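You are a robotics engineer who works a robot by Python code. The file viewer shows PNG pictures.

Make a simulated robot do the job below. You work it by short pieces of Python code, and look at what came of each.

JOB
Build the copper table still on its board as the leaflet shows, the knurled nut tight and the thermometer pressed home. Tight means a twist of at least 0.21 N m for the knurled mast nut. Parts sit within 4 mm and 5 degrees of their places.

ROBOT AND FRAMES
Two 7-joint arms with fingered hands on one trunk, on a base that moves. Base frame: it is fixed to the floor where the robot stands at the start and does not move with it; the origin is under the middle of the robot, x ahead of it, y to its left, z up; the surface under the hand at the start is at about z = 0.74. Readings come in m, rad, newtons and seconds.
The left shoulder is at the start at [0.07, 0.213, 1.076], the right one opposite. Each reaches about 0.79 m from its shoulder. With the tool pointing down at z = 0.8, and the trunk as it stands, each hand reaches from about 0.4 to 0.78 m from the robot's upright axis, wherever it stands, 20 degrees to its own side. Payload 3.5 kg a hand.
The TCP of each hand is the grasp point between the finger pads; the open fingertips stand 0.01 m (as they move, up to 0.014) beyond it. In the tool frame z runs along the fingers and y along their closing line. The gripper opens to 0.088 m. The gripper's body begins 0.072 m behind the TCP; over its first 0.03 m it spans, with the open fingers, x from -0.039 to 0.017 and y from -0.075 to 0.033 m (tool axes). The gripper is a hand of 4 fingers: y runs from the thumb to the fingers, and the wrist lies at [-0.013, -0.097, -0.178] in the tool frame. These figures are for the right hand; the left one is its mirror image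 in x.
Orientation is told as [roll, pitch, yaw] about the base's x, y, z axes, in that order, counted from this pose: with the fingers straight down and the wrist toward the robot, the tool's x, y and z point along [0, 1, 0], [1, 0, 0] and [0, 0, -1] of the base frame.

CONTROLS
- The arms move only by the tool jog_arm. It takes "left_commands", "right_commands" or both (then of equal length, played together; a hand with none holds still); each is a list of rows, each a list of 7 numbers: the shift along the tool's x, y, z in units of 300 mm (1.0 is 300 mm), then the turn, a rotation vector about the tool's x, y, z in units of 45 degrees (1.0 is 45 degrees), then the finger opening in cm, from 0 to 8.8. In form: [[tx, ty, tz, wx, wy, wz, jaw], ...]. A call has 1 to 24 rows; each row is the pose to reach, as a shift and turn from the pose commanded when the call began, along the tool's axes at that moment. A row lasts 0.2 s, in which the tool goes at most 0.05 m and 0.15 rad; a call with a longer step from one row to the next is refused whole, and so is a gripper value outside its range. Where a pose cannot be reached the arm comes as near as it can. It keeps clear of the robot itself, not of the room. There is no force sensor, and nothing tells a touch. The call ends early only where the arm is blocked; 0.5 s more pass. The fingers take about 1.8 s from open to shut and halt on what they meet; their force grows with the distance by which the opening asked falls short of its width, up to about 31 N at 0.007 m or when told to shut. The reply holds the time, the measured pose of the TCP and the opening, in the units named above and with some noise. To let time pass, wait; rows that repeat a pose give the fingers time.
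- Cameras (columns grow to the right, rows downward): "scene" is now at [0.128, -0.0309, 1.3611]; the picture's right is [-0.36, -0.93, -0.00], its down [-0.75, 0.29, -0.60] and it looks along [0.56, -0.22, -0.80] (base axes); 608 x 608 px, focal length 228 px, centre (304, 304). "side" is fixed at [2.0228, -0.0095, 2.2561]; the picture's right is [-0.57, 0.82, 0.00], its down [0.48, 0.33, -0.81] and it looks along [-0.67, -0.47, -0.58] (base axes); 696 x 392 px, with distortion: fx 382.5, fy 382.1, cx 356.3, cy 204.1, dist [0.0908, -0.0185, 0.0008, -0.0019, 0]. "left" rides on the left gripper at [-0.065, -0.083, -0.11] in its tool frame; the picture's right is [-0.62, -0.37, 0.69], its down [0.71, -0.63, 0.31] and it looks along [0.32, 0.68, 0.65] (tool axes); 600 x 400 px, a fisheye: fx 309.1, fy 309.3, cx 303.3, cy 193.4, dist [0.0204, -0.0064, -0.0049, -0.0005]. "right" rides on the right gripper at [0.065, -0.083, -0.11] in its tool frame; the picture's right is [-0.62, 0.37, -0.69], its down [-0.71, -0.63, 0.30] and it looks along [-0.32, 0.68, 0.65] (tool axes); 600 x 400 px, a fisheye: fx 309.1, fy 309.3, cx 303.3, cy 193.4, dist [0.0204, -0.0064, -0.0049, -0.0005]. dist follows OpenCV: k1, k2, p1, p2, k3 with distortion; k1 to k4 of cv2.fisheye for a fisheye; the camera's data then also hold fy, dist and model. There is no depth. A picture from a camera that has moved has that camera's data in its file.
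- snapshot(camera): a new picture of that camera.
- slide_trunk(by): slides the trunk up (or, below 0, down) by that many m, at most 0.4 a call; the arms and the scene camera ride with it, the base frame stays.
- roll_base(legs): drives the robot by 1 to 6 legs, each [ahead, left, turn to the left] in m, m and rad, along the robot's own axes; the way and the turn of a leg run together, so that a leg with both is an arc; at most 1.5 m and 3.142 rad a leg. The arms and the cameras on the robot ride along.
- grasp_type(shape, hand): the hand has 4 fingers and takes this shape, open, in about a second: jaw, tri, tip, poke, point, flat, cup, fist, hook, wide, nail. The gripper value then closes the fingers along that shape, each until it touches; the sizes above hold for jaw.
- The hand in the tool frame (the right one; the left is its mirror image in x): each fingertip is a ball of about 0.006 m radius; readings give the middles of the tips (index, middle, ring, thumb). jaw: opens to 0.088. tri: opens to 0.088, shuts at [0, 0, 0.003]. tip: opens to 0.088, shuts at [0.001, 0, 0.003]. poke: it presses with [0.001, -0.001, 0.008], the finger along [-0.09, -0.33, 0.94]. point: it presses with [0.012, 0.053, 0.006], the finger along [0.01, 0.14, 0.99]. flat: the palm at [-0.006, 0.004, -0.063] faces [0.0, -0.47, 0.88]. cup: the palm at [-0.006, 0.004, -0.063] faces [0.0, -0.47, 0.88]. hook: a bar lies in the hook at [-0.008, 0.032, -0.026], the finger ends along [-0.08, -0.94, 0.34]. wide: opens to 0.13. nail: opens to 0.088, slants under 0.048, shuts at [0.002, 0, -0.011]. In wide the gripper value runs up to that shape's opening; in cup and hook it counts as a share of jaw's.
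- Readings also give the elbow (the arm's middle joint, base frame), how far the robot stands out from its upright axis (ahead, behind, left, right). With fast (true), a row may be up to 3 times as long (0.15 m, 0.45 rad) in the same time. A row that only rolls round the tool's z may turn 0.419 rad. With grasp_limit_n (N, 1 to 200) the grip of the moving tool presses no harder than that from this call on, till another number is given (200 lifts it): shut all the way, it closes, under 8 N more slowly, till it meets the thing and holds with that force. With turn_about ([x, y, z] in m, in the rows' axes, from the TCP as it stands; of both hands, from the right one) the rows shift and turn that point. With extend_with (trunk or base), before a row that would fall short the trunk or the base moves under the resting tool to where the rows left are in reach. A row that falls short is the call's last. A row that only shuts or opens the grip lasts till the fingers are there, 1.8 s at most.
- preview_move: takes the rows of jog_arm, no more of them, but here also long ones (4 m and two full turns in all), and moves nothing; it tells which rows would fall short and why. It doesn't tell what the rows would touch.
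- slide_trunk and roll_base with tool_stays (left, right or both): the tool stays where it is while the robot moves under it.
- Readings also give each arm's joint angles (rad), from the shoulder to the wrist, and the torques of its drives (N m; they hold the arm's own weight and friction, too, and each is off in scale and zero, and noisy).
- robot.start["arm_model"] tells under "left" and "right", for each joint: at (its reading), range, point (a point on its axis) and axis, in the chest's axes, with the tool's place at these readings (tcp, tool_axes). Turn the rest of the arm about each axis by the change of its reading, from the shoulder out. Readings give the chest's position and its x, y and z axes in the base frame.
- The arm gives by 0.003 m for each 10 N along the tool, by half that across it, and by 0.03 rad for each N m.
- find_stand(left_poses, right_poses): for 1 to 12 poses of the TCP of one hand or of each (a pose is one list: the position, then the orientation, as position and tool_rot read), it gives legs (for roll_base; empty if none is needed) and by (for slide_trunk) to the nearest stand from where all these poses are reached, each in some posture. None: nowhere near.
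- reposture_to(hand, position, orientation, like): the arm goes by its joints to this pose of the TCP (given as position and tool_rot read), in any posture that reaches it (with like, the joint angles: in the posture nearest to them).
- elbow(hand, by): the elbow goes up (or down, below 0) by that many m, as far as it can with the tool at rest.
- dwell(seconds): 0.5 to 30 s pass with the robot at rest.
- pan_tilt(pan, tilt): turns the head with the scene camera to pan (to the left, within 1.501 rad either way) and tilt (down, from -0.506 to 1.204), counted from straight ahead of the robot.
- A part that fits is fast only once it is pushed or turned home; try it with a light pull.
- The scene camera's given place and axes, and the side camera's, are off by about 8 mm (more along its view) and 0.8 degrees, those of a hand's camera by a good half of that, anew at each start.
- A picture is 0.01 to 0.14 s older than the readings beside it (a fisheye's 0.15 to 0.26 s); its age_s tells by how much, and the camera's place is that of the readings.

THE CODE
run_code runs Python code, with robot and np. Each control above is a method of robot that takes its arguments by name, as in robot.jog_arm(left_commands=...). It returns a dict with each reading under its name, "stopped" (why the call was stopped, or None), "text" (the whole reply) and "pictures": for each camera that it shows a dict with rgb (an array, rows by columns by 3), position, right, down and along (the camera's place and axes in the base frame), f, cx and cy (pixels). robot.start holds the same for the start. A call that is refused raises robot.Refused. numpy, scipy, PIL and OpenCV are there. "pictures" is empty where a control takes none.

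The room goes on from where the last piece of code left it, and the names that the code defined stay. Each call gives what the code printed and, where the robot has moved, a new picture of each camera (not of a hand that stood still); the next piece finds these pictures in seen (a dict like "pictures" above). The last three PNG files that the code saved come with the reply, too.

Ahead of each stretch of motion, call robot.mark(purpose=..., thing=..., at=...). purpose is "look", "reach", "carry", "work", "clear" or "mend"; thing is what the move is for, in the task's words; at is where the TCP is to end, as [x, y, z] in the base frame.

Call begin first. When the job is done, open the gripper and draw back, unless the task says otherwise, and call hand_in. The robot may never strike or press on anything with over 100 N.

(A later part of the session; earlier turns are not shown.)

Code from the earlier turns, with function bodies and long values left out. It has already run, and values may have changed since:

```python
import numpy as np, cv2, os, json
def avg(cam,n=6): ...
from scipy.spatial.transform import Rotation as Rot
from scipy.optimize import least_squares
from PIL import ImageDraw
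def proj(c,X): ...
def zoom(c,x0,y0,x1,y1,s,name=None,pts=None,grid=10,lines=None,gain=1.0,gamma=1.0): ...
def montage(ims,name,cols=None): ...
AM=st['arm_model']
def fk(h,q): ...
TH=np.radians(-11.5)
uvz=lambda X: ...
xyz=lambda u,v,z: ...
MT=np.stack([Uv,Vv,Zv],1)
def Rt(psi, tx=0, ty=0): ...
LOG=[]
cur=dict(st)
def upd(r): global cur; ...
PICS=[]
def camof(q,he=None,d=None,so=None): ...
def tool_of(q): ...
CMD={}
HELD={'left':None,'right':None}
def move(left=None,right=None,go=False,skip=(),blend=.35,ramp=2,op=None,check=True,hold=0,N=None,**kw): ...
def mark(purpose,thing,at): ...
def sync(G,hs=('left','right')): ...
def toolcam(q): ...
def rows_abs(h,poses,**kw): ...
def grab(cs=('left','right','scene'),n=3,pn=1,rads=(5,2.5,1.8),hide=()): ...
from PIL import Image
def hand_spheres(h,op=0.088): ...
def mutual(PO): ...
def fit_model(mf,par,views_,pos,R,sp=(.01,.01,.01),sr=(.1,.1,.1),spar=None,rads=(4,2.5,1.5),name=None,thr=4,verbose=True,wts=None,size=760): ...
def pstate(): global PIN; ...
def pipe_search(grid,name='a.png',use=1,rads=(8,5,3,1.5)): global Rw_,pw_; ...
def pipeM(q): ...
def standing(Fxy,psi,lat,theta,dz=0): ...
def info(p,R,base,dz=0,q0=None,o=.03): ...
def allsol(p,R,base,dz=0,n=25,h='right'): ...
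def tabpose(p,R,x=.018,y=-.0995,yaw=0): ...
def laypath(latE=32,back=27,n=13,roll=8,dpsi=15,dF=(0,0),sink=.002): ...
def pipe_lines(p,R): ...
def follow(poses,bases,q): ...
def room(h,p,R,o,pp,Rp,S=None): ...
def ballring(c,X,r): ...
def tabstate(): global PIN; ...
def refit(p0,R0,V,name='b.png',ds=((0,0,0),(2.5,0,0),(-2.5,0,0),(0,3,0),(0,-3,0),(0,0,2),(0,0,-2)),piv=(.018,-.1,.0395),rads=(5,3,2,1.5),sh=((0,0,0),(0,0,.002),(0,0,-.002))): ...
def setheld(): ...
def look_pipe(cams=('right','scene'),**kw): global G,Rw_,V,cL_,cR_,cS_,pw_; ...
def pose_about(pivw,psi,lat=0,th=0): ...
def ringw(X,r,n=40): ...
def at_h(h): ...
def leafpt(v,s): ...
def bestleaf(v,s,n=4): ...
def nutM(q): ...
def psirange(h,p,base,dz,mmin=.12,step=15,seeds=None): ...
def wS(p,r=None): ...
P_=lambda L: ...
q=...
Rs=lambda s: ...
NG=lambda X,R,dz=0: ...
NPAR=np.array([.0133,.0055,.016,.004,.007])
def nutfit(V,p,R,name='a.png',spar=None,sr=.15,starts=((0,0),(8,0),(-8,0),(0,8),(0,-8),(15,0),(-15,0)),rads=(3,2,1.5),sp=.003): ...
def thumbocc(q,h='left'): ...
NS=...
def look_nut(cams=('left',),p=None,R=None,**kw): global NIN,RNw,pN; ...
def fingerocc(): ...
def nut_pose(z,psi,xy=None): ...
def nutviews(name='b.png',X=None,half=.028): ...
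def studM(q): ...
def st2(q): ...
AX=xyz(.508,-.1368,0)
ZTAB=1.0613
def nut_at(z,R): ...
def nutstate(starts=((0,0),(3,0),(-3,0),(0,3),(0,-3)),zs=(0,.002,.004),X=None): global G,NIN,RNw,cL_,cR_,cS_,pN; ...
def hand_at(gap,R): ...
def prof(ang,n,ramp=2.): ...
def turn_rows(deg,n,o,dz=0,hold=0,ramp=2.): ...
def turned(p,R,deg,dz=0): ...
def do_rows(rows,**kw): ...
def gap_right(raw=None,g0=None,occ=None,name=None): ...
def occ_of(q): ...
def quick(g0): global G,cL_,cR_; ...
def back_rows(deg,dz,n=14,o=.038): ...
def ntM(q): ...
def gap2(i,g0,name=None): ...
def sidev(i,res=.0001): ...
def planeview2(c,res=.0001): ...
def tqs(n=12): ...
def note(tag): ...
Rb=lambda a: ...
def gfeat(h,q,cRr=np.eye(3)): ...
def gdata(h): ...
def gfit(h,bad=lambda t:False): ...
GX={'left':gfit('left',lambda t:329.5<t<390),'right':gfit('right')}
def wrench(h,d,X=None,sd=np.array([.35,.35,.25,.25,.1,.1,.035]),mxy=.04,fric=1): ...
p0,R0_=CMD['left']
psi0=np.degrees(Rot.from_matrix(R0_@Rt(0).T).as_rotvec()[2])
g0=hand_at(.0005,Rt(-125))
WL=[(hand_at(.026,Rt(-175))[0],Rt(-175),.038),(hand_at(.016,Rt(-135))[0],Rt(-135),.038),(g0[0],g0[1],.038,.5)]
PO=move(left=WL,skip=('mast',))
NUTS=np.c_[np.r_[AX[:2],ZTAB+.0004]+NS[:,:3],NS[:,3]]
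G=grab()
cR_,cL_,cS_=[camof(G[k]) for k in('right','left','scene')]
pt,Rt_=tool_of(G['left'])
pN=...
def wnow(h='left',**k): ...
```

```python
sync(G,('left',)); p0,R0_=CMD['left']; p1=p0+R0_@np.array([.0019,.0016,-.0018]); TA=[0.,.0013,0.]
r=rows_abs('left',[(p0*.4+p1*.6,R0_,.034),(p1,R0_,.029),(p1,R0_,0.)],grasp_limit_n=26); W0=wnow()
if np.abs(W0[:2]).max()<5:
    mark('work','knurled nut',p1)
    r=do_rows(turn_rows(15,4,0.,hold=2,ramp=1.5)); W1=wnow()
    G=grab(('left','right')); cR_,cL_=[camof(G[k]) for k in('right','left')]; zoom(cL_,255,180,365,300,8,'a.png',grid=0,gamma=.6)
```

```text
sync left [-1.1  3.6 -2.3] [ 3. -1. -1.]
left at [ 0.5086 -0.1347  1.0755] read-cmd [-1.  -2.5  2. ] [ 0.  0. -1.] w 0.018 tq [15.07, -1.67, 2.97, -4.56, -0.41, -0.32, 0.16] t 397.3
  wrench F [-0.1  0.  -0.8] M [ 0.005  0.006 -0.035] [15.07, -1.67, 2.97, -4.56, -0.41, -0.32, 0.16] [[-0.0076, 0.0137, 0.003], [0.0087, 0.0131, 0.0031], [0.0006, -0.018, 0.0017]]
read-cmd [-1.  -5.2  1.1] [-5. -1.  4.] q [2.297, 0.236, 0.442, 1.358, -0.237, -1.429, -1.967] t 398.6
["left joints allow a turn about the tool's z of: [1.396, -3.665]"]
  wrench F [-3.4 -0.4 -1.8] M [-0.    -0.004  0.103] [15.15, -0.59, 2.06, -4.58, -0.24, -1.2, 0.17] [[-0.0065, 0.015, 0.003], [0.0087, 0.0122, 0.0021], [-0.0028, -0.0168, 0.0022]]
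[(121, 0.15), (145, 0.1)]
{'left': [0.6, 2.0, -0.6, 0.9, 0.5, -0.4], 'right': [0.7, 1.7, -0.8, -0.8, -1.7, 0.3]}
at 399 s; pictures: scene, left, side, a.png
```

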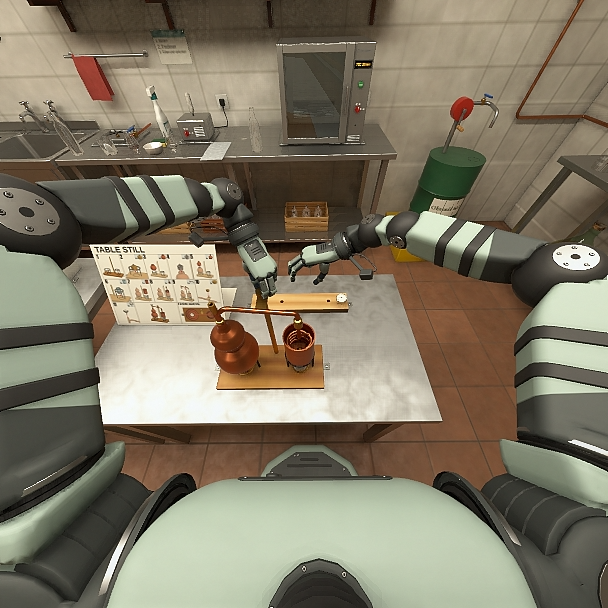

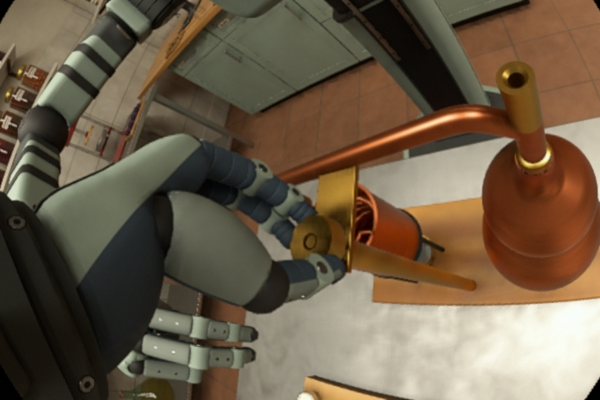

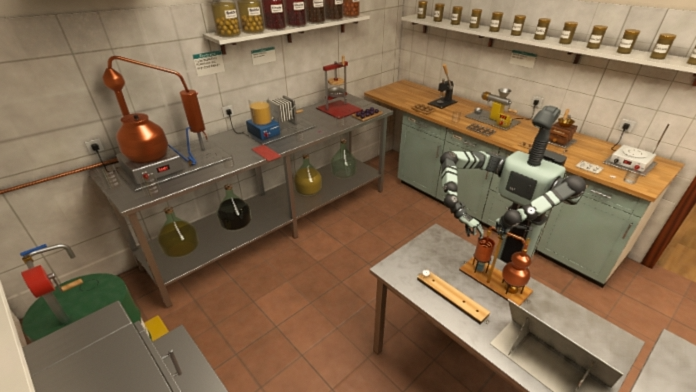

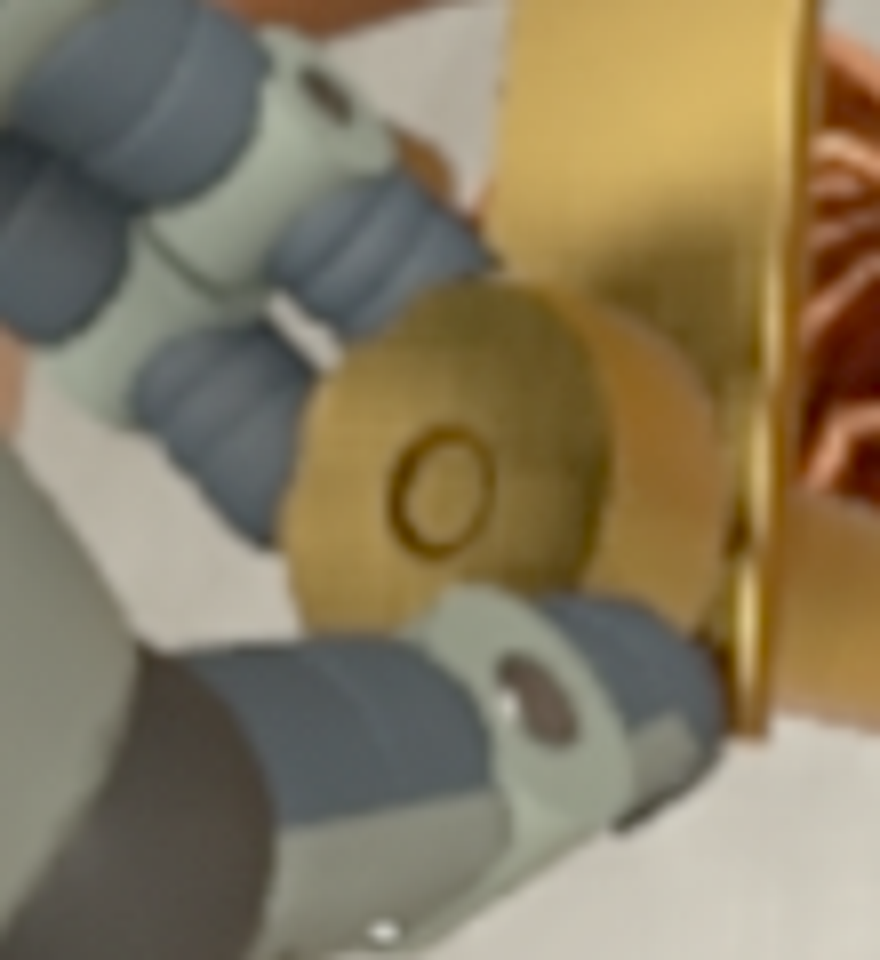

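```python
def contact_geom(i,name=None,x0s=(0,-.003,-.006)):
    q=PICS[i]; c=toolcam(q); T=np.array(q['rd']['left_fingertips'])[[0,1,3]]; S=hand_spheres('left',q['rd']['left_gripper_width']+.003); occ=np.r_[S[33:41],[np.r_[T[2],.0068]]]; res_=[]
    Rn0=np.diag([1.,-1,-1])
    for x0 in x0s:
      for y0 in(0,.003):
        o=fit_model(nutM,NPAR,[(c,occ)],np.array([x0,y0,.0138]),Rn0,sp=(.003,.003,.001),sr=(.01,.01,.001),rads=(4,2.5,1.5),verbose=False); res_.append((fit_model.score,o))
    res_.sort(key=lambda x:-x[0]); p=res_[0][1][0]
    if name: fit_model(nutM,NPAR,[(c,occ)],p,Rn0,sp=(.003,.003,.001),sr=(.01,.01,.001),rads=(1.5,),name=name,verbose=False)
    L=T-p; print(i,q['rd']['t'],'score',res_[0][0],'nut base in tool',np.round(p*1000,1),'| tips r',np.round(np.hypot(L[:,0],L[:,1])*1000,1),'lead deg',np.round(np.degrees([np.arctan2(-L[0,0],L[0,1]),np.arctan2(-L[1,0],L[1,1]),np.arctan2(L[2,0],-L[2,1])]),1),'x',T[:,0]*1000)
Ls=[i for i,q in enumerate(PICS) if q['cam']=='left' and q['rd']['t']>329.5 and q['rd']['left_gripper_width']<.026 and not 383<q['rd']['t']<392]
for i in Ls: contact_geom(i,'a.png' if i==Ls[-1] else None)
for k in range(3):
    r=upd(robot.dwell(seconds=.5)); print(r['t'],end=''); wnow()
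```

```text
255 330.1 score 117 nut base in tool [-2.  -0.1 12.3] | tips r [16.7 18.  17.4] lead deg [ 21.  -31.6   6.7] x [-8.   7.4  0. ]
258 334.5 score 105 nut base in tool [-1.8  0.7 12.9] | tips r [16.7 16.5 16.1] lead deg [ 22.6 -35.9   4.6] x [-8.2  7.9 -0.5]
261 340.4 score 108 nut base in tool [-0.9  0.6 12.1] | tips r [16.4 17.6 17.4] lead deg [ 22.2 -27.3   4.6] x [-7.1  7.2  0.5]
264 344.3 score 93 nut base in tool [-0.4  1.4 12.4] | tips r [16.7 17.7 18.6] lead deg [ 24.8 -29.8   5.2] x [-7.4  8.4  1.3]
267 352.3 score 101 nut base in tool [-2.2  1.6 12.3] | tips r [16.2 18.2 17.4] lead deg [ 16.5 -34.1   6.2] x [-6.8  8.  -0.3]
269 360.8 score 87 nut base in tool [-2.6  1.1 13.4] | tips r [17.  17.1 17.6] lead deg [ 18.3 -34.3   7.4] x [-7.9  7.1 -0.3]
271 368.6 score 87 nut base in tool [-0.4  1.  12. ] | tips r [16.5 17.8 17.8] lead deg [ 27.8 -26.8   4.6] x [-8.1  7.6  1. ]
274 376.5 score 84 nut base in tool [-2.5  1.1 12.8] | tips r [16.1 17.4 17.3] lead deg [ 14.1 -34.6   6.6] x [-6.4  7.4 -0.5]
276 382.6 score 103 nut base in tool [-6.   2.3 13.3] | tips r [15.7 17.5 18.4] lead deg [  3.9 -51.   14.3] x [-7.1  7.6 -1.5]
292 398.6 score 91 nut base in tool [-4.3 -1.4 12.7] | tips r [16.5 18.8 15.5] lead deg [  7.5 -43.9   5.7] x [-6.5  8.7 -2.8]
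399.1  wrench F [-3.6 -0.4 -1.8] M [-0.004  0.002  0.116] [15.07, -0.2, 2.1, -4.45, -0.24, -1.23, 0.16] [[-0.0065, 0.015, 0.003], [0.0087, 0.0122, 0.0021], [-0.0028, -0.0168, 0.0022]]
399.6  wrench F [-3.6 -0.3 -1.8] M [-0.003  0.001  0.148] [15.1, -0.26, 2.21, -4.44, -0.23, -1.24, 0.13] [[-0.0065, 0.015, 0.003], [0.0087, 0.0122, 0.0021], [-0.0006, -0.0174, 0.0025]]
400.1  wrench F [-1.3 -0.4 -1.3] M [-0.001  0.002  0.142] [15.27, -0.65, 2.56, -4.72, -0.36, -0.77, 0.06] [[-0.0065, 0.015, 0.003], [0.0092, 0.0119, 0.0016], [0.0002, -0.0168, 0.0023]]
at 400 s; pictures: scene, side, a.png
```

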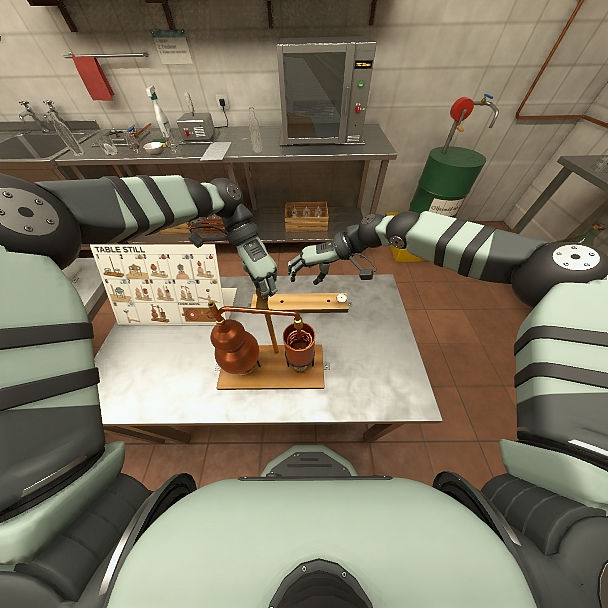

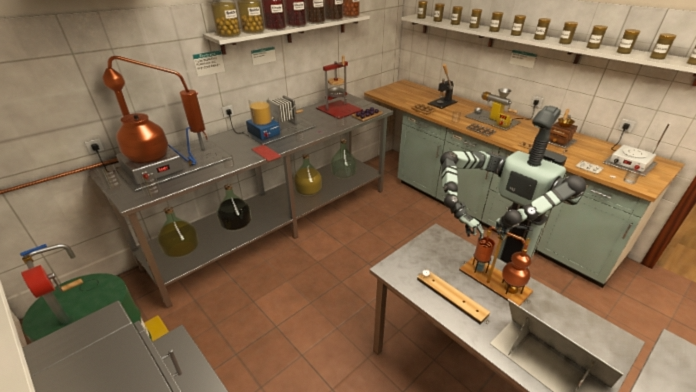

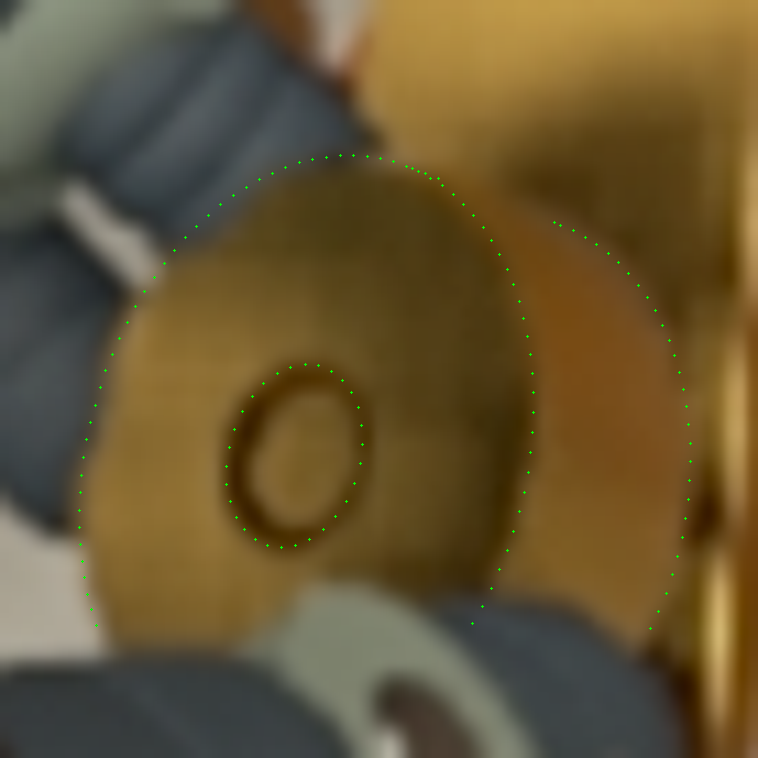

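```python
import time
L_=avg('left',3); R_=avg('right',3); S_=avg('scene',2)
Image.fromarray(L_['rgb']).resize((1200,800),Image.BICUBIC).save('l.png')
Image.fromarray(R_['rgb']).resize((1200,800),Image.BICUBIC).save('r.png')
wnow()
print(CMD['left'],uvz(CMD['left'][0]))
```

```text
wrench F [-1.3 -0.4 -1.3] M [-0.001  0.002  0.142] [15.27, -0.65, 2.56, -4.72, -0.36, -0.77, 0.06] [[-0.0065, 0.015, 0.003], [0.0092, 0.0119, 0.0016], [0.0002, -0.0168, 0.0023]]
(array([ 0.47171725, -0.23362384,  1.07550482]), array([[ 0.47598338, -0.87945265,  0.0016894 ],
       [-0.87945304, -0.4759786 ,  0.00259304],
       [-0.00147634, -0.00271999, -0.99999521]])) [ 0.50882449 -0.13488847  1.07550482]
at 400 s; pictures: l.png, r.png
```

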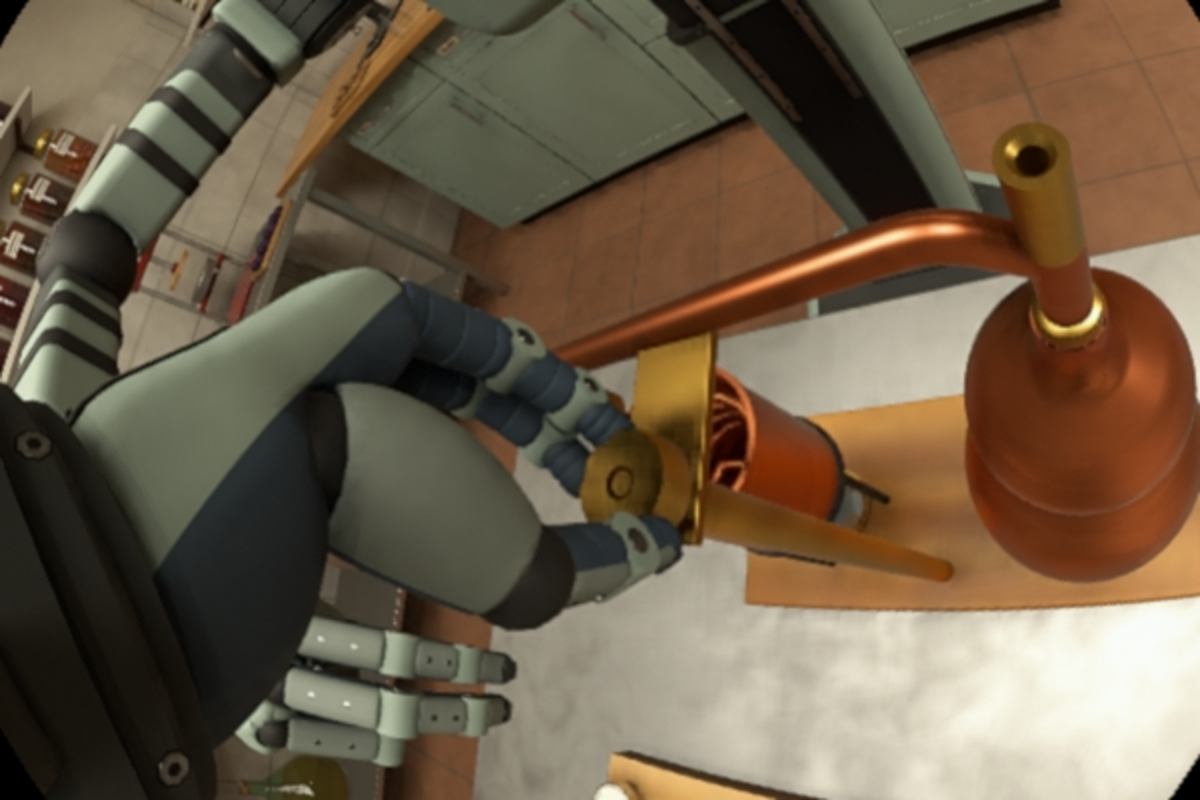

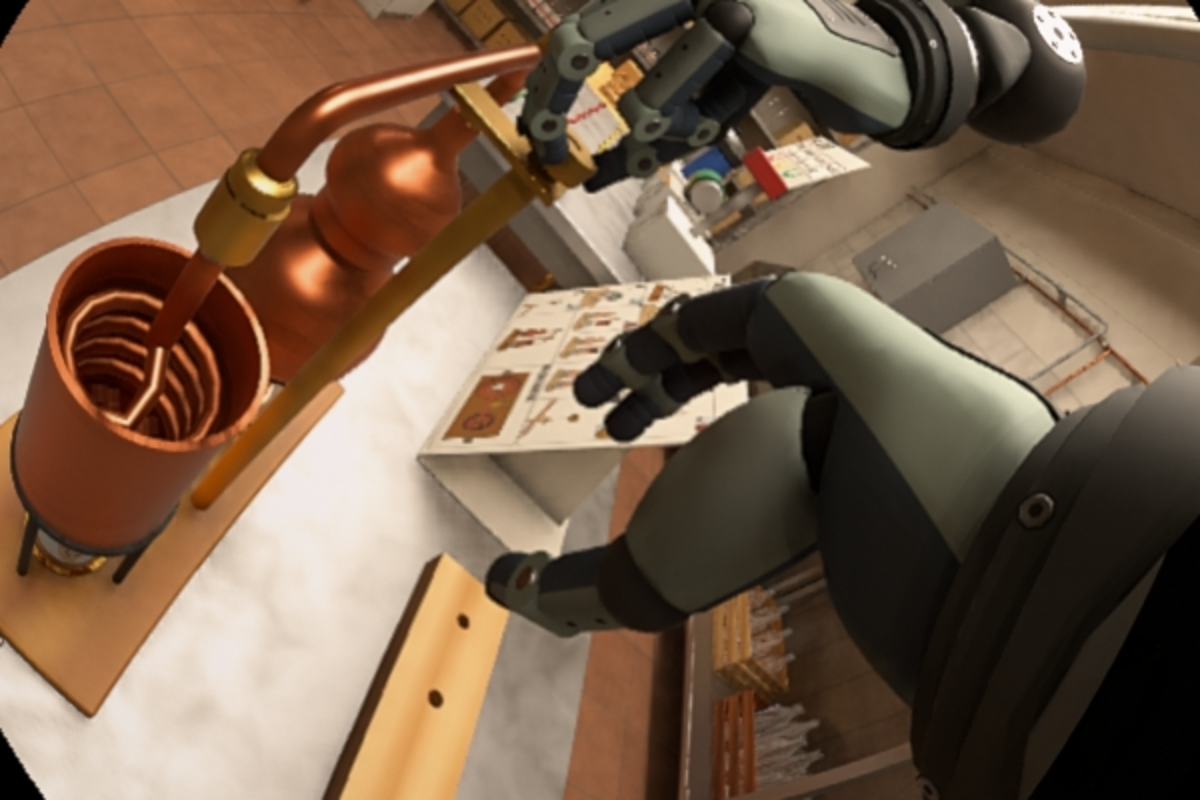

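```python
def twist(deg,n,dx=0,dy=0,o=0,hold=0,ramp=1.,**kw):
    A=prof(deg,n,ramp); rows=[[float(dx*a/deg/.3),float(dy*a/deg/.3),0,0,0,float(a/45),o*100] for a in A]; rows+=[rows[-1]]*hold
    r=do_rows(rows,**kw); wnow(); print('  width',r['left_gripper_width']); return r
TA=[-0.003,0.0005,0.0]
mark('work','knurled nut',CMD['left'][0])
r=twist(20,3,dx=-.001,grasp_limit_n=200)
```

```text
read-cmd [ 1.2 -3.4  0.2] [-6.  1.  3.] q [2.253, 0.127, 0.391, 1.239, -0.375, -1.618, -2.138] t 401.1
["left joints allow a turn about the tool's z of: [1.047, -4.014]"]
  wrench F [-2.3  4.5 -0.8] M [ 0.001 -0.016  0.208] [14.67, -1.34, 2.2, -3.79, -0.42, -1.51, 0.11] [[-0.0067, 0.0162, 0.0033], [0.0112, 0.011, 0.0024], [-0.0029, -0.0157, 0.0015]]
  width 0.0161
at 401 s; pictures: scene, left, side
```

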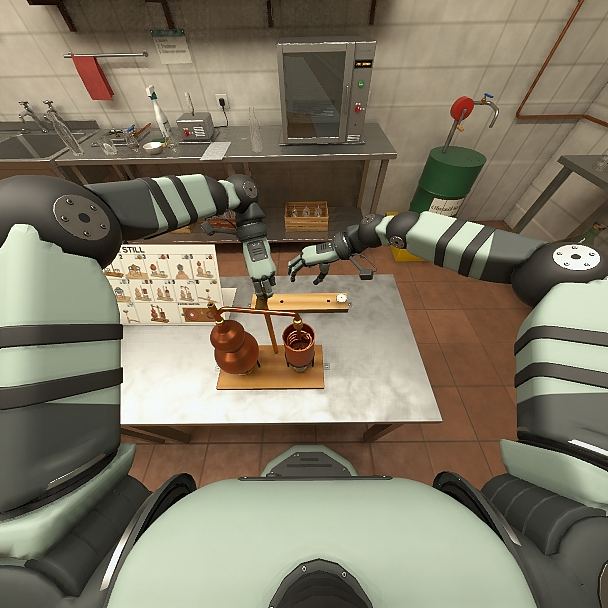

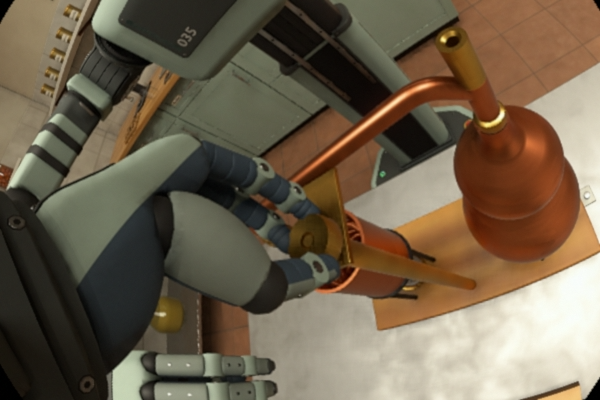

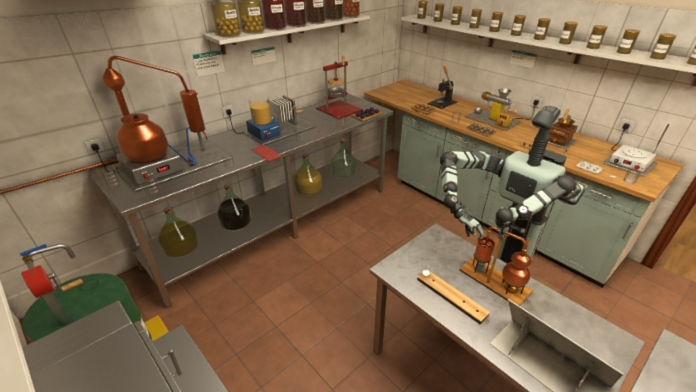

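```python
G=grab(('left','right'))
i=len(PICS)-2
contact_geom(i,name='cg.png')
q=PICS[i]; zoom(q,250,160,390,300,6,name='z.png',grid=0,gamma=.8)
```

```text
[(78, 0.38), (143, 0.11)]
{'left': [0.2, 1.0, 0.2, -1.6, 0.2, 0.4], 'right': [1.0, 0.9, -0.3, 0.1, -1.9, 1.4]}
294 401.1 score 82 nut base in tool [-2.9  0.7 13.1] | tips r [16.  17.5 16.4] lead deg [ 13.6 -53.8   0.1] x [-6.7 11.2 -2.9]
Traceback (most recent call last):
  File "code332", line 4, in <module>
    q=PICS[i]; zoom(q,250,160,390,300,6,name='z.png',grid=0,gamma=.8)
               ~~~~^^^^^^^^^^^^^^^^^^^^^^^^^^^^^^^^^^^^^^^^^^^^^^^^^^
  File "code3", line 47, in zoom
    img=c['rgb'] if isinstance(c,dict) else c
        ~^^^^^^^
KeyError: 'rgb'
at 401 s; pictures: cg.png
```

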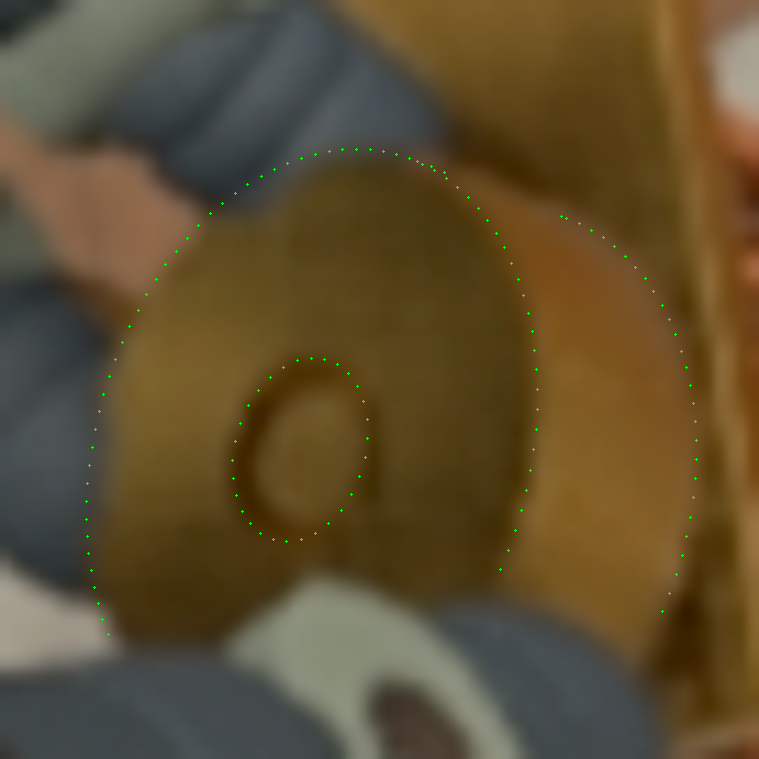

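```python
TA=[-0.003,0.0007,0.0]
r=twist(22,3,dx=0)
G=grab(('left','right')); i=len(PICS)-2
contact_geom(i,name='cg.png')
```

```text
read-cmd [-9.2 -2.1  1.6] [-1.  8. -8.] q [2.248, -0.014, 0.309, 1.176, -0.461, -1.758, -2.412] t 402.1
["left joints allow a turn about the tool's z of: [0.698, -4.538]"]
  wrench F [ -3.7 -13.4   2.2] M [-0.005 -0.018 -0.021] [15.72, 1.51, -1.03, -8.9, 0.25, 0.75, 0.11] [[-0.0071, 0.0064, 0.0017], [0.0069, 0.0082, 0.0023], [0.0092, 0.0054, -0.0065]]
  width 0.0075
[(95, 0.24), (141, 0.24)]
{'left': [-1.5, 4.4, 0.3, -4.8, -0.0, -3.5], 'right': [2.4, 1.3, 0.2, 0.1, -0.5, 1.1]}
296 402.1 score 58 nut base in tool [-6.5 -1.4  9.4] | tips r [ 7.9 16.5 17.1] lead deg [  4.5 -54.3 113.5] x [-7.1  6.9  9.2]
at 402 s; pictures: scene, right, left, side, cg.png
```

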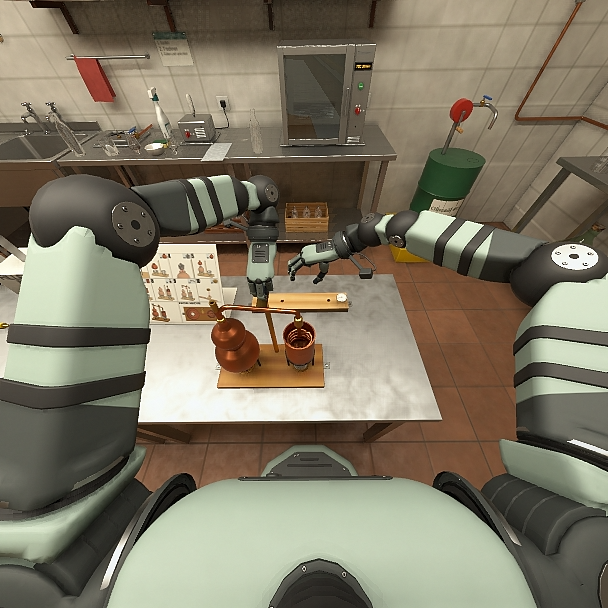

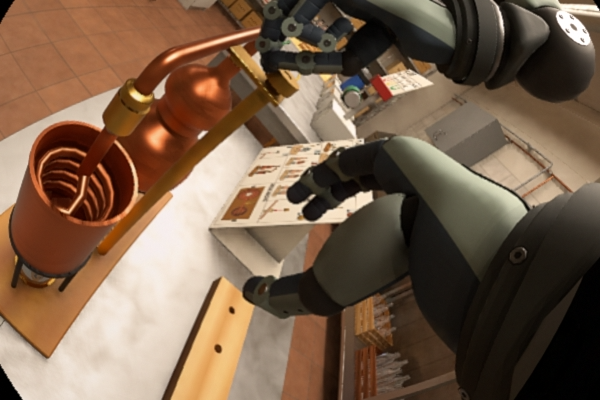

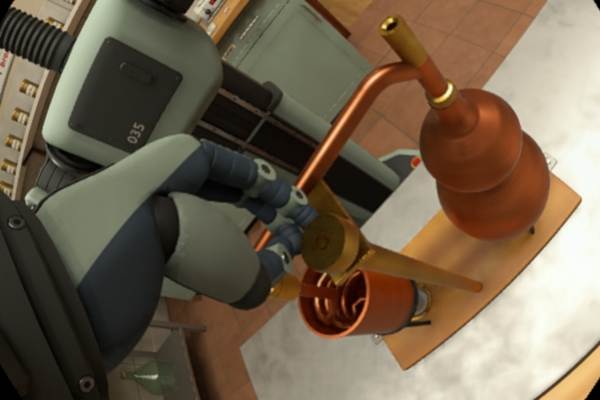

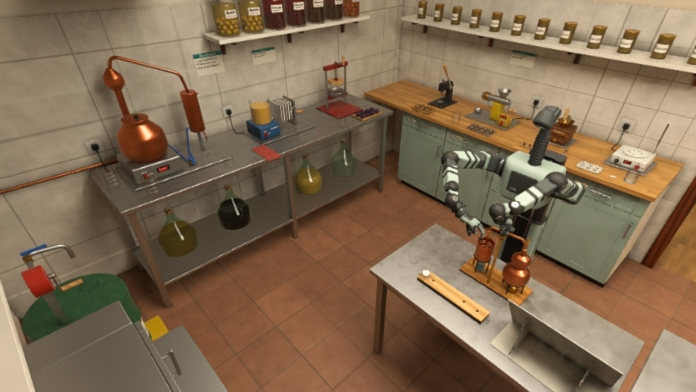

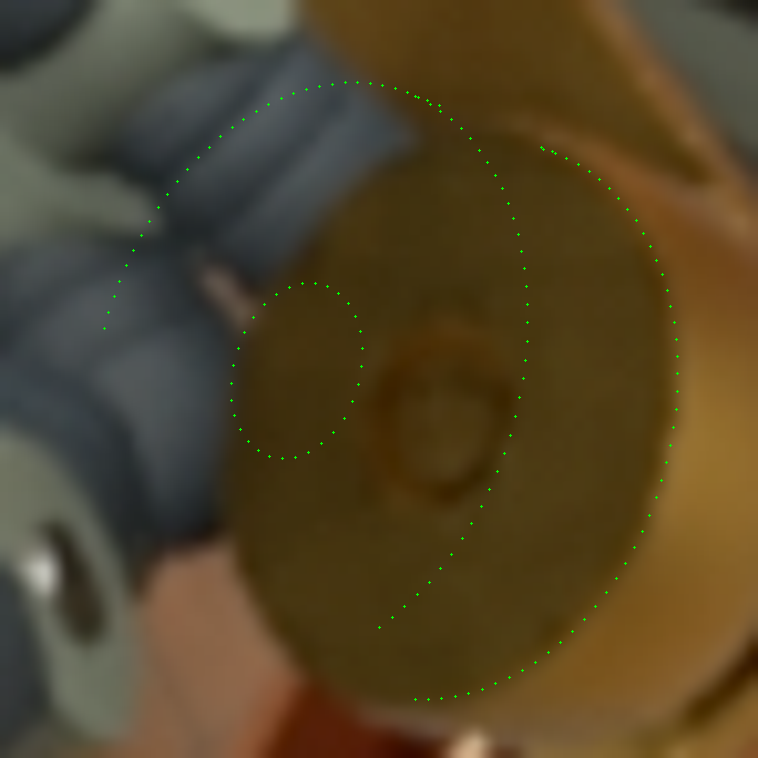

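```python
D=gdata('left'); LG=[r_ for r_ in LOG if 'left_joint torques' in r_]
for d,r_ in list(zip(D,LG))[-26:]:
    W,s=wrench('left',d); W0,_=wrench('left',d,fric=0)
    print(r_['t'],np.round(uvz(np.array(r_['left_position']))*1000,1),'psi',round(np.degrees(r_['left_tool_rot'][2]-TH),1),'w',r_['left_gripper_width'],np.round(np.array(r_['left_fingertips'])[[0,1,3]]*1000,1).tolist(),'F',np.round(W[:3],1),'Mz',round(W[5],3),round(W0[5],3),'t7',r_['left_joint torques'][6],d[4][6])
for h in GX: print(h,'scale',np.round(GX[h][28:35],3),'zero',np.round(GX[h][35:42],3),'fric',np.round(GX[h][42:49],3))
p,R,Ps,As=fk('left',np.array(cur['left_joint angles'])); print(np.round(As@R,2),np.round((Ps-p)@R,3))
print([(i,PICS[i].get('name',PICS[i].get('cam')),PICS[i]['rd']['t']) for i in range(len(PICS)-34,len(PICS))]); print(PICS[-1].keys())
```

```text
334.5 [ 507.3 -137.8 1080.6] psi 169.5 w 0.018 [[-8.2, 16.1, 3.3], [7.9, 14.1, 2.7], [-0.5, -15.3, 3.5]] F [-1.5 -2.1  2.5] Mz 0.053 0.054 t7 0.1 -1.0
340.4 [ 506.2 -136.6 1079.9] psi 49.7 w 0.0209 [[-7.1, 15.8, 3.0], [7.2, 16.3, 3.5], [0.5, -16.7, 1.4]] F [0.1 1.1 0.1] Mz 0.012 0.013 t7 0.12 1.0
344.3 [ 508.9 -136.1 1080.2] psi 164.7 w 0.0188 [[-7.4, 16.6, 3.5], [8.4, 16.8, 3.2], [1.3, -17.1, 2.7]] F [1.9 0.  2.3] Mz -0.008 -0.007 t7 0.08 -1.0
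348.4 [ 504.8 -136.6 1080.3] psi 49.5 w 0.0242 [[-6.8, 17.2, 3.3], [7.8, 17.3, 3.2], [0.1, -16.3, 2.3]] F [-0.2  0.4  0.1] Mz 0.075 0.076 t7 0.07 1.0
352.3 [ 507.7 -137.6 1078.4] psi 164.7 w 0.0231 [[-6.8, 17.2, 3.3], [8.0, 16.7, 3.8], [-0.3, -15.7, 2.1]] F [-1.  -1.4  1.3] Mz 0.051 0.051 t7 0.08 -1.0
356.6 [ 505.3 -136.3 1079. ] psi 49.7 w 0.0228 [[-6.6, 17.4, 4.0], [7.4, 16.1, 3.3], [0.7, -16.9, 1.9]] F [-0.4  1.3  2. ] Mz -0.002 -0.001 t7 0.14 1.0
360.8 [ 508.3 -139.4 1077.7] psi 164.3 w 0.0196 [[-7.9, 17.2, 2.8], [7.1, 15.2, 2.7], [-0.3, -16.4, 1.6]] F [-3.8 -3.   0.4] Mz 0.047 0.047 t7 0.16 -1.0
364.8 [ 505.8 -136.1 1078.5] psi 49.7 w 0.0237 [[-6.9, 18.0, 3.9], [7.2, 17.9, 3.9], [-0.2, -18.8, 2.6]] F [0.5 0.  1.3] Mz 0.001 0.002 t7 0.1 1.0
368.6 [ 508.9 -136.6 1077.8] psi 164.5 w 0.0208 [[-8.1, 15.6, 3.1], [7.6, 16.9, 3.1], [1.0, -16.7, 2.0]] F [2.3 0.  2.5] Mz 0.148 0.148 t7 -0.07 -1.0
372.7 [ 505.7 -136.2 1078.6] psi 49.8 w 0.0209 [[-7.0, 17.9, 4.0], [7.0, 16.0, 4.4], [0.3, -16.7, 3.0]] F [-0.7  0.5  1.4] Mz -0.007 -0.006 t7 0.15 1.0
376.5 [ 507.6 -139.1 1076. ] psi 164.5 w 0.0207 [[-6.4, 16.7, 3.3], [7.4, 15.5, 2.4], [-0.5, -16.1, 1.8]] F [-3.4 -1.9  0.9] Mz 0.119 0.119 t7 0.13 -1.0
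380.7 [ 506.3 -136.4 1077.2] psi 49.7 w 0.0208 [[-6.7, 15.1, 3.3], [7.6, 16.0, 1.8], [-0.7, -15.6, 2.7]] F [0.8 1.8 0.3] Mz 0.05 0.05 t7 0.09 1.0
382.6 [ 509.8 -130.1 1075.6] psi -49.6 w 0.0203 [[-7.1, 17.9, 3.3], [7.6, 13.3, 1.7], [-1.5, -15.6, 2.2]] F [-4.5  0.4  2. ] Mz 0.348 0.348 t7 -0.01 -1.0
384.3 [ 513.1 -140.6 1080.2] psi -95.5 w 0.0054 [[-7.2, 12.1, 4.3], [7.0, 6.4, 1.7], [7.5, 3.9, -4.0]] F [-14.5 -10.2   2.7] Mz 0.145 0.145 t7 0.34 -1.0
385.9 [ 506.7 -143.  1079.2] psi -141.3 w 0.0014 [[-1.7, 11.1, 4.2], [7.7, 5.7, 1.6], [8.6, 5.6, -2.4]] F [-10.  -12.3   5.2] Mz 0.019 0.019 t7 0.26 -1.0
387.5 [ 503.9 -147.2 1078.6] psi 173.9 w 0.0011 [[-1.5, 9.2, 4.0], [7.8, 6.6, 2.7], [5.6, 5.8, -3.3]] F [-22.3 -13.1   4.1] Mz 0.118 0.119 t7 0.54 -1.0
389.0 [ 495.3 -149.1 1076.8] psi 129.5 w 0.0005 [[-0.8, 5.7, 3.3], [8.1, 5.0, 2.8], [6.3, 5.0, -2.3]] F [-35.  -1.   1.] Mz 0.214 0.212 t7 1.03 -1.0
391.1 [ 496.7 -148.1 1105.6] psi 147.8 w 0.0292 [[-7.3, 21.3, 2.4], [7.2, 20.9, 3.3], [-0.8, -21.0, 1.7]] F [0.6 0.7 0.8] Mz -0.019 -0.018 t7 0.14 1.0
395.0 [ 506.3 -134.8 1073.8] psi -125.2 w 0.0375 [[-6.6, 24.6, 3.1], [6.7, 24.4, 3.1], [-0.1, -23.9, 1.7]] F [-0.1  0.4  0.8] Mz -0.016 -0.016 t7 0.15 1.0
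397.3 [ 507.5 -137.2 1077.5] psi -125.2 w 0.018 [[-7.6, 13.7, 3.0], [8.7, 13.1, 3.1], [0.6, -18.0, 1.7]] F [-0.1  0.  -0.8] Mz -0.035 -0.035 t7 0.16 1.0
398.6 [ 507.8 -140.1 1076.6] psi -139.9 w 0.0176 [[-6.5, 15.0, 3.0], [8.7, 12.2, 2.1], [-2.8, -16.8, 2.2]] F [-3.4 -0.4 -1.8] Mz 0.103 0.103 t7 0.17 -1.0
399.1 [ 507.8 -140.1 1076.5] psi -139.9 w 0.0175 [[-6.5, 15.0, 3.0], [8.7, 12.2, 2.1], [-2.8, -16.8, 2.2]] F [-3.6 -0.4 -1.8] Mz 0.116 0.116 t7 0.16 -1.0
399.6 [ 507.8 -140.  1076.5] psi -139.9 w 0.0172 [[-6.5, 15.0, 3.0], [8.7, 12.2, 2.1], [-0.6, -17.4, 2.5]] F [-3.6 -0.3 -1.8] Mz 0.148 0.148 t7 0.13 -1.0
400.1 [ 508.2 -138.3 1076.8] psi -139.8 w 0.0173 [[-6.5, 15.0, 3.0], [9.2, 11.9, 1.6], [0.2, -16.8, 2.3]] F [-1.3 -0.4 -1.3] Mz 0.142 0.142 t7 0.06 -1.0
401.1 [ 508.6 -138.2 1075.7] psi -159.9 w 0.0161 [[-6.7, 16.2, 3.3], [11.2, 11.0, 2.4], [-2.9, -15.7, 1.5]] F [-2.3  4.5 -0.8] Mz 0.208 0.208 t7 0.11 -1.0
402.1 [ 497.1 -137.4 1077.1] psi 177.5 w 0.0075 [[-7.1, 6.4, 1.7], [6.9, 8.2, 2.3], [9.2, 5.4, -6.5]] F [ -3.7 -13.4   2.2] Mz -0.021 -0.02 t7 0.11 -1.0
left scale [ 0.084 -0.008 -0.033  0.015 -0.024 -0.     0.   ] zero [-0.583 -0.534 -0.291 -0.678  0.053 -0.162  0.097] fric [ 0.069 -0.073 -0.001 -0.067  0.009  0.004 -0.001]
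right scale [-0.005  0.046  0.006 -0.132  0.025 -0.022 -0.002] zero [ 0.248 -0.152  0.097 -0.272  0.037 -0.006  0.055] fric [ 0.082 -0.037  0.035 -0.009 -0.011 -0.003 -0.004]
[[ 1.   -0.04 -0.  ]
 [ 0.02  0.63 -0.77]
 [ 0.02  0.77  0.63]
 [-0.96 -0.17  0.23]
 [-0.12 -0.48 -0.87]
 [ 0.75  0.53 -0.4 ]
 [ 0.   -0.6  -0.8 ]] [[-0.024  0.402 -0.106]
 [-0.091  0.404 -0.106]
 [-0.093  0.336 -0.162]
 [-0.088  0.158 -0.271]
 [-0.035 -0.047 -0.199]
 [ 0.013 -0.097 -0.178]
 [ 0.013 -0.064 -0.134]]
[(264, 'left', 344.3), (265, 'right', 344.3), (266, 'scene', 348.4), (267, 'left', 352.3), (268, 'right', 352.3), (269, 'left', 360.8), (270, 'right', 360.8), (271, 'left', 368.6), (272, 'right', 368.6), (273, 'scene', 368.6), (274, 'left', 376.5), (275, 'right', 376.5), (276, 'left', 382.6), (277, 'right', 382.6), (278, 'left', 384.3), (279, 'right', 384.3), (280, 'left', 385.9), (281, 'right', 385.9), (282, 'left', 387.5), (283, 'right', 387.5), (284, 'left', 389.0), (285, 'right', 389.0), (286, 'left', 391.1), (287, 'right', 391.1), (288, 'scene', 391.1), (289, 'left', 395.0), (290, 'right', 395.0), (291, 'scene', 395.0), (292, 'left', 398.6), (293, 'right', 398.6), (294, 'left', 401.1), (295, 'right', 401.1), (296, 'left', 402.1), (297, 'right', 402.1)]
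dict_keys(['cam', 'raw', 'd', 'stand', 'occ', 'env', 'rd', 'obs', 'pts', 'pn', 'hide'])
at 402 s; pictures: none, as the robot has not moved
```

```python
import cv2
from scipy.ndimage import gaussian_filter
Rn0=np.diag([1.,-1,-1])
def nut_top(i,img=None,res=.0002,half=.016):
    q=PICS[i]; c=toolcam(q); cw=camof(q); pt,Rtl=tool_of(q)
    if img is not None: c['rgb']=img
    X0=Rtl.T@(xyz(AX[0],AX[1],ZTAB)-pt)
    T=np.array(q['rd']['left_fingertips'])[[0,1,3]]; occ=np.c_[T,[.0068]*3]; best=None
    for dx in(0,-.002,.002):
      for dy in (0,-.002,.002):
        o=fit_model(nutM,NPAR,[(c,occ)],X0+[dx,dy,0],Rn0,sp=(.003,.003,.0005),sr=(.005,.005,.001),rads=(3,2,1.5),verbose=False)
        if best is None or fit_model.score>best[0]: best=(fit_model.score,o[0])
    p=best[1]; g=np.arange(-half,half,res); U,V=np.meshgrid(g,g)
    P=p+[0,0,-.016]+(np.c_[-V.ravel(),-U.ravel(),0*U.ravel()]@MT.T)@Rtl
    uv=proj(c,P).astype(np.float32); im=cv2.remap(c['rgb'].astype(np.float32),uv[:,0].reshape(U.shape),uv[:,1].reshape(U.shape),cv2.INTER_CUBIC)
    print(i,q['rd']['t'],best[0],np.round(p*1000,1),np.round(X0*1000,1))
    return im
print(MT.shape,AX)
TOP={i:nut_top(i) for i in (269,271,274,276,278,284,286,289,292,294,296)}
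ims=[]
for i,im in TOP.items():
    g=im.sum(2); hp=(gaussian_filter(g,1.5)-gaussian_filter(g,8))/gaussian_filter(g,8)
    a=Image.fromarray(np.clip(128+hp*2000,0,255).astype(np.uint8)).convert('RGB').resize((320,320)); ImageDraw.Draw(a).text((3,3),str(i),fill=(255,0,0)); ims.append(a)
montage(ims,'top.png',4)
montage([Image.fromarray(np.clip(im*1.6,0,255).astype(np.uint8)).resize((320,320)) for im in TOP.values()],'top2.png',4)
```

```text
(3, 3) [ 0.47052822 -0.23533261  0.        ]
269 360.8 19 [108.3  12.2  16.8] [103.9  12.1  16.9]
271 368.6 25 [109.7  13.2  16. ] [105.4  12.5  16.1]
274 376.5 25 [104.9  15.5  15.2] [103.4  11.6  15.4]
276 382.6 16 [-95.6  55.1  11.3] [-97.5  54.9  11.4]
278 384.3 25 [-34.3 104.8  18.8] [-35.9 100.   18.7]
284 389.0 11 [ 72.6 -49.4  17.3] [ 76.  -48.8  17. ]
286 391.1 7 [ 86.2 -26.1  45.3] [ 89.3 -21.3  45.2]
289 395.0 33 [ 26.1 109.3  11.9] [ 28.6 105.9  12.1]
292 398.6 26 [49.8 90.5 14.5] [48.1 92.6 14.6]
294 401.1 0 [76.4 69.  14.4] [76.4 69.  14.4]
296 402.1 11 [94.8 26.4 15.2] [91.7 29.1 15.3]
code336:22: RuntimeWarning: invalid value encountered in divide
  g=im.sum(2); hp=(gaussian_filter(g,1.5)-gaussian_filter(g,8))/gaussian_filter(g,8)
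code336:23: RuntimeWarning: invalid value encountered in cast
  a=Image.fromarray(np.clip(128+hp*2000,0,255).astype(np.uint8)).convert('RGB').resize((320,320)); ImageDraw.Draw(a).text((3,3),str(i),fill=(255,0,0)); ims.append(a)
at 402 s; pictures: top.png, top2.png
```

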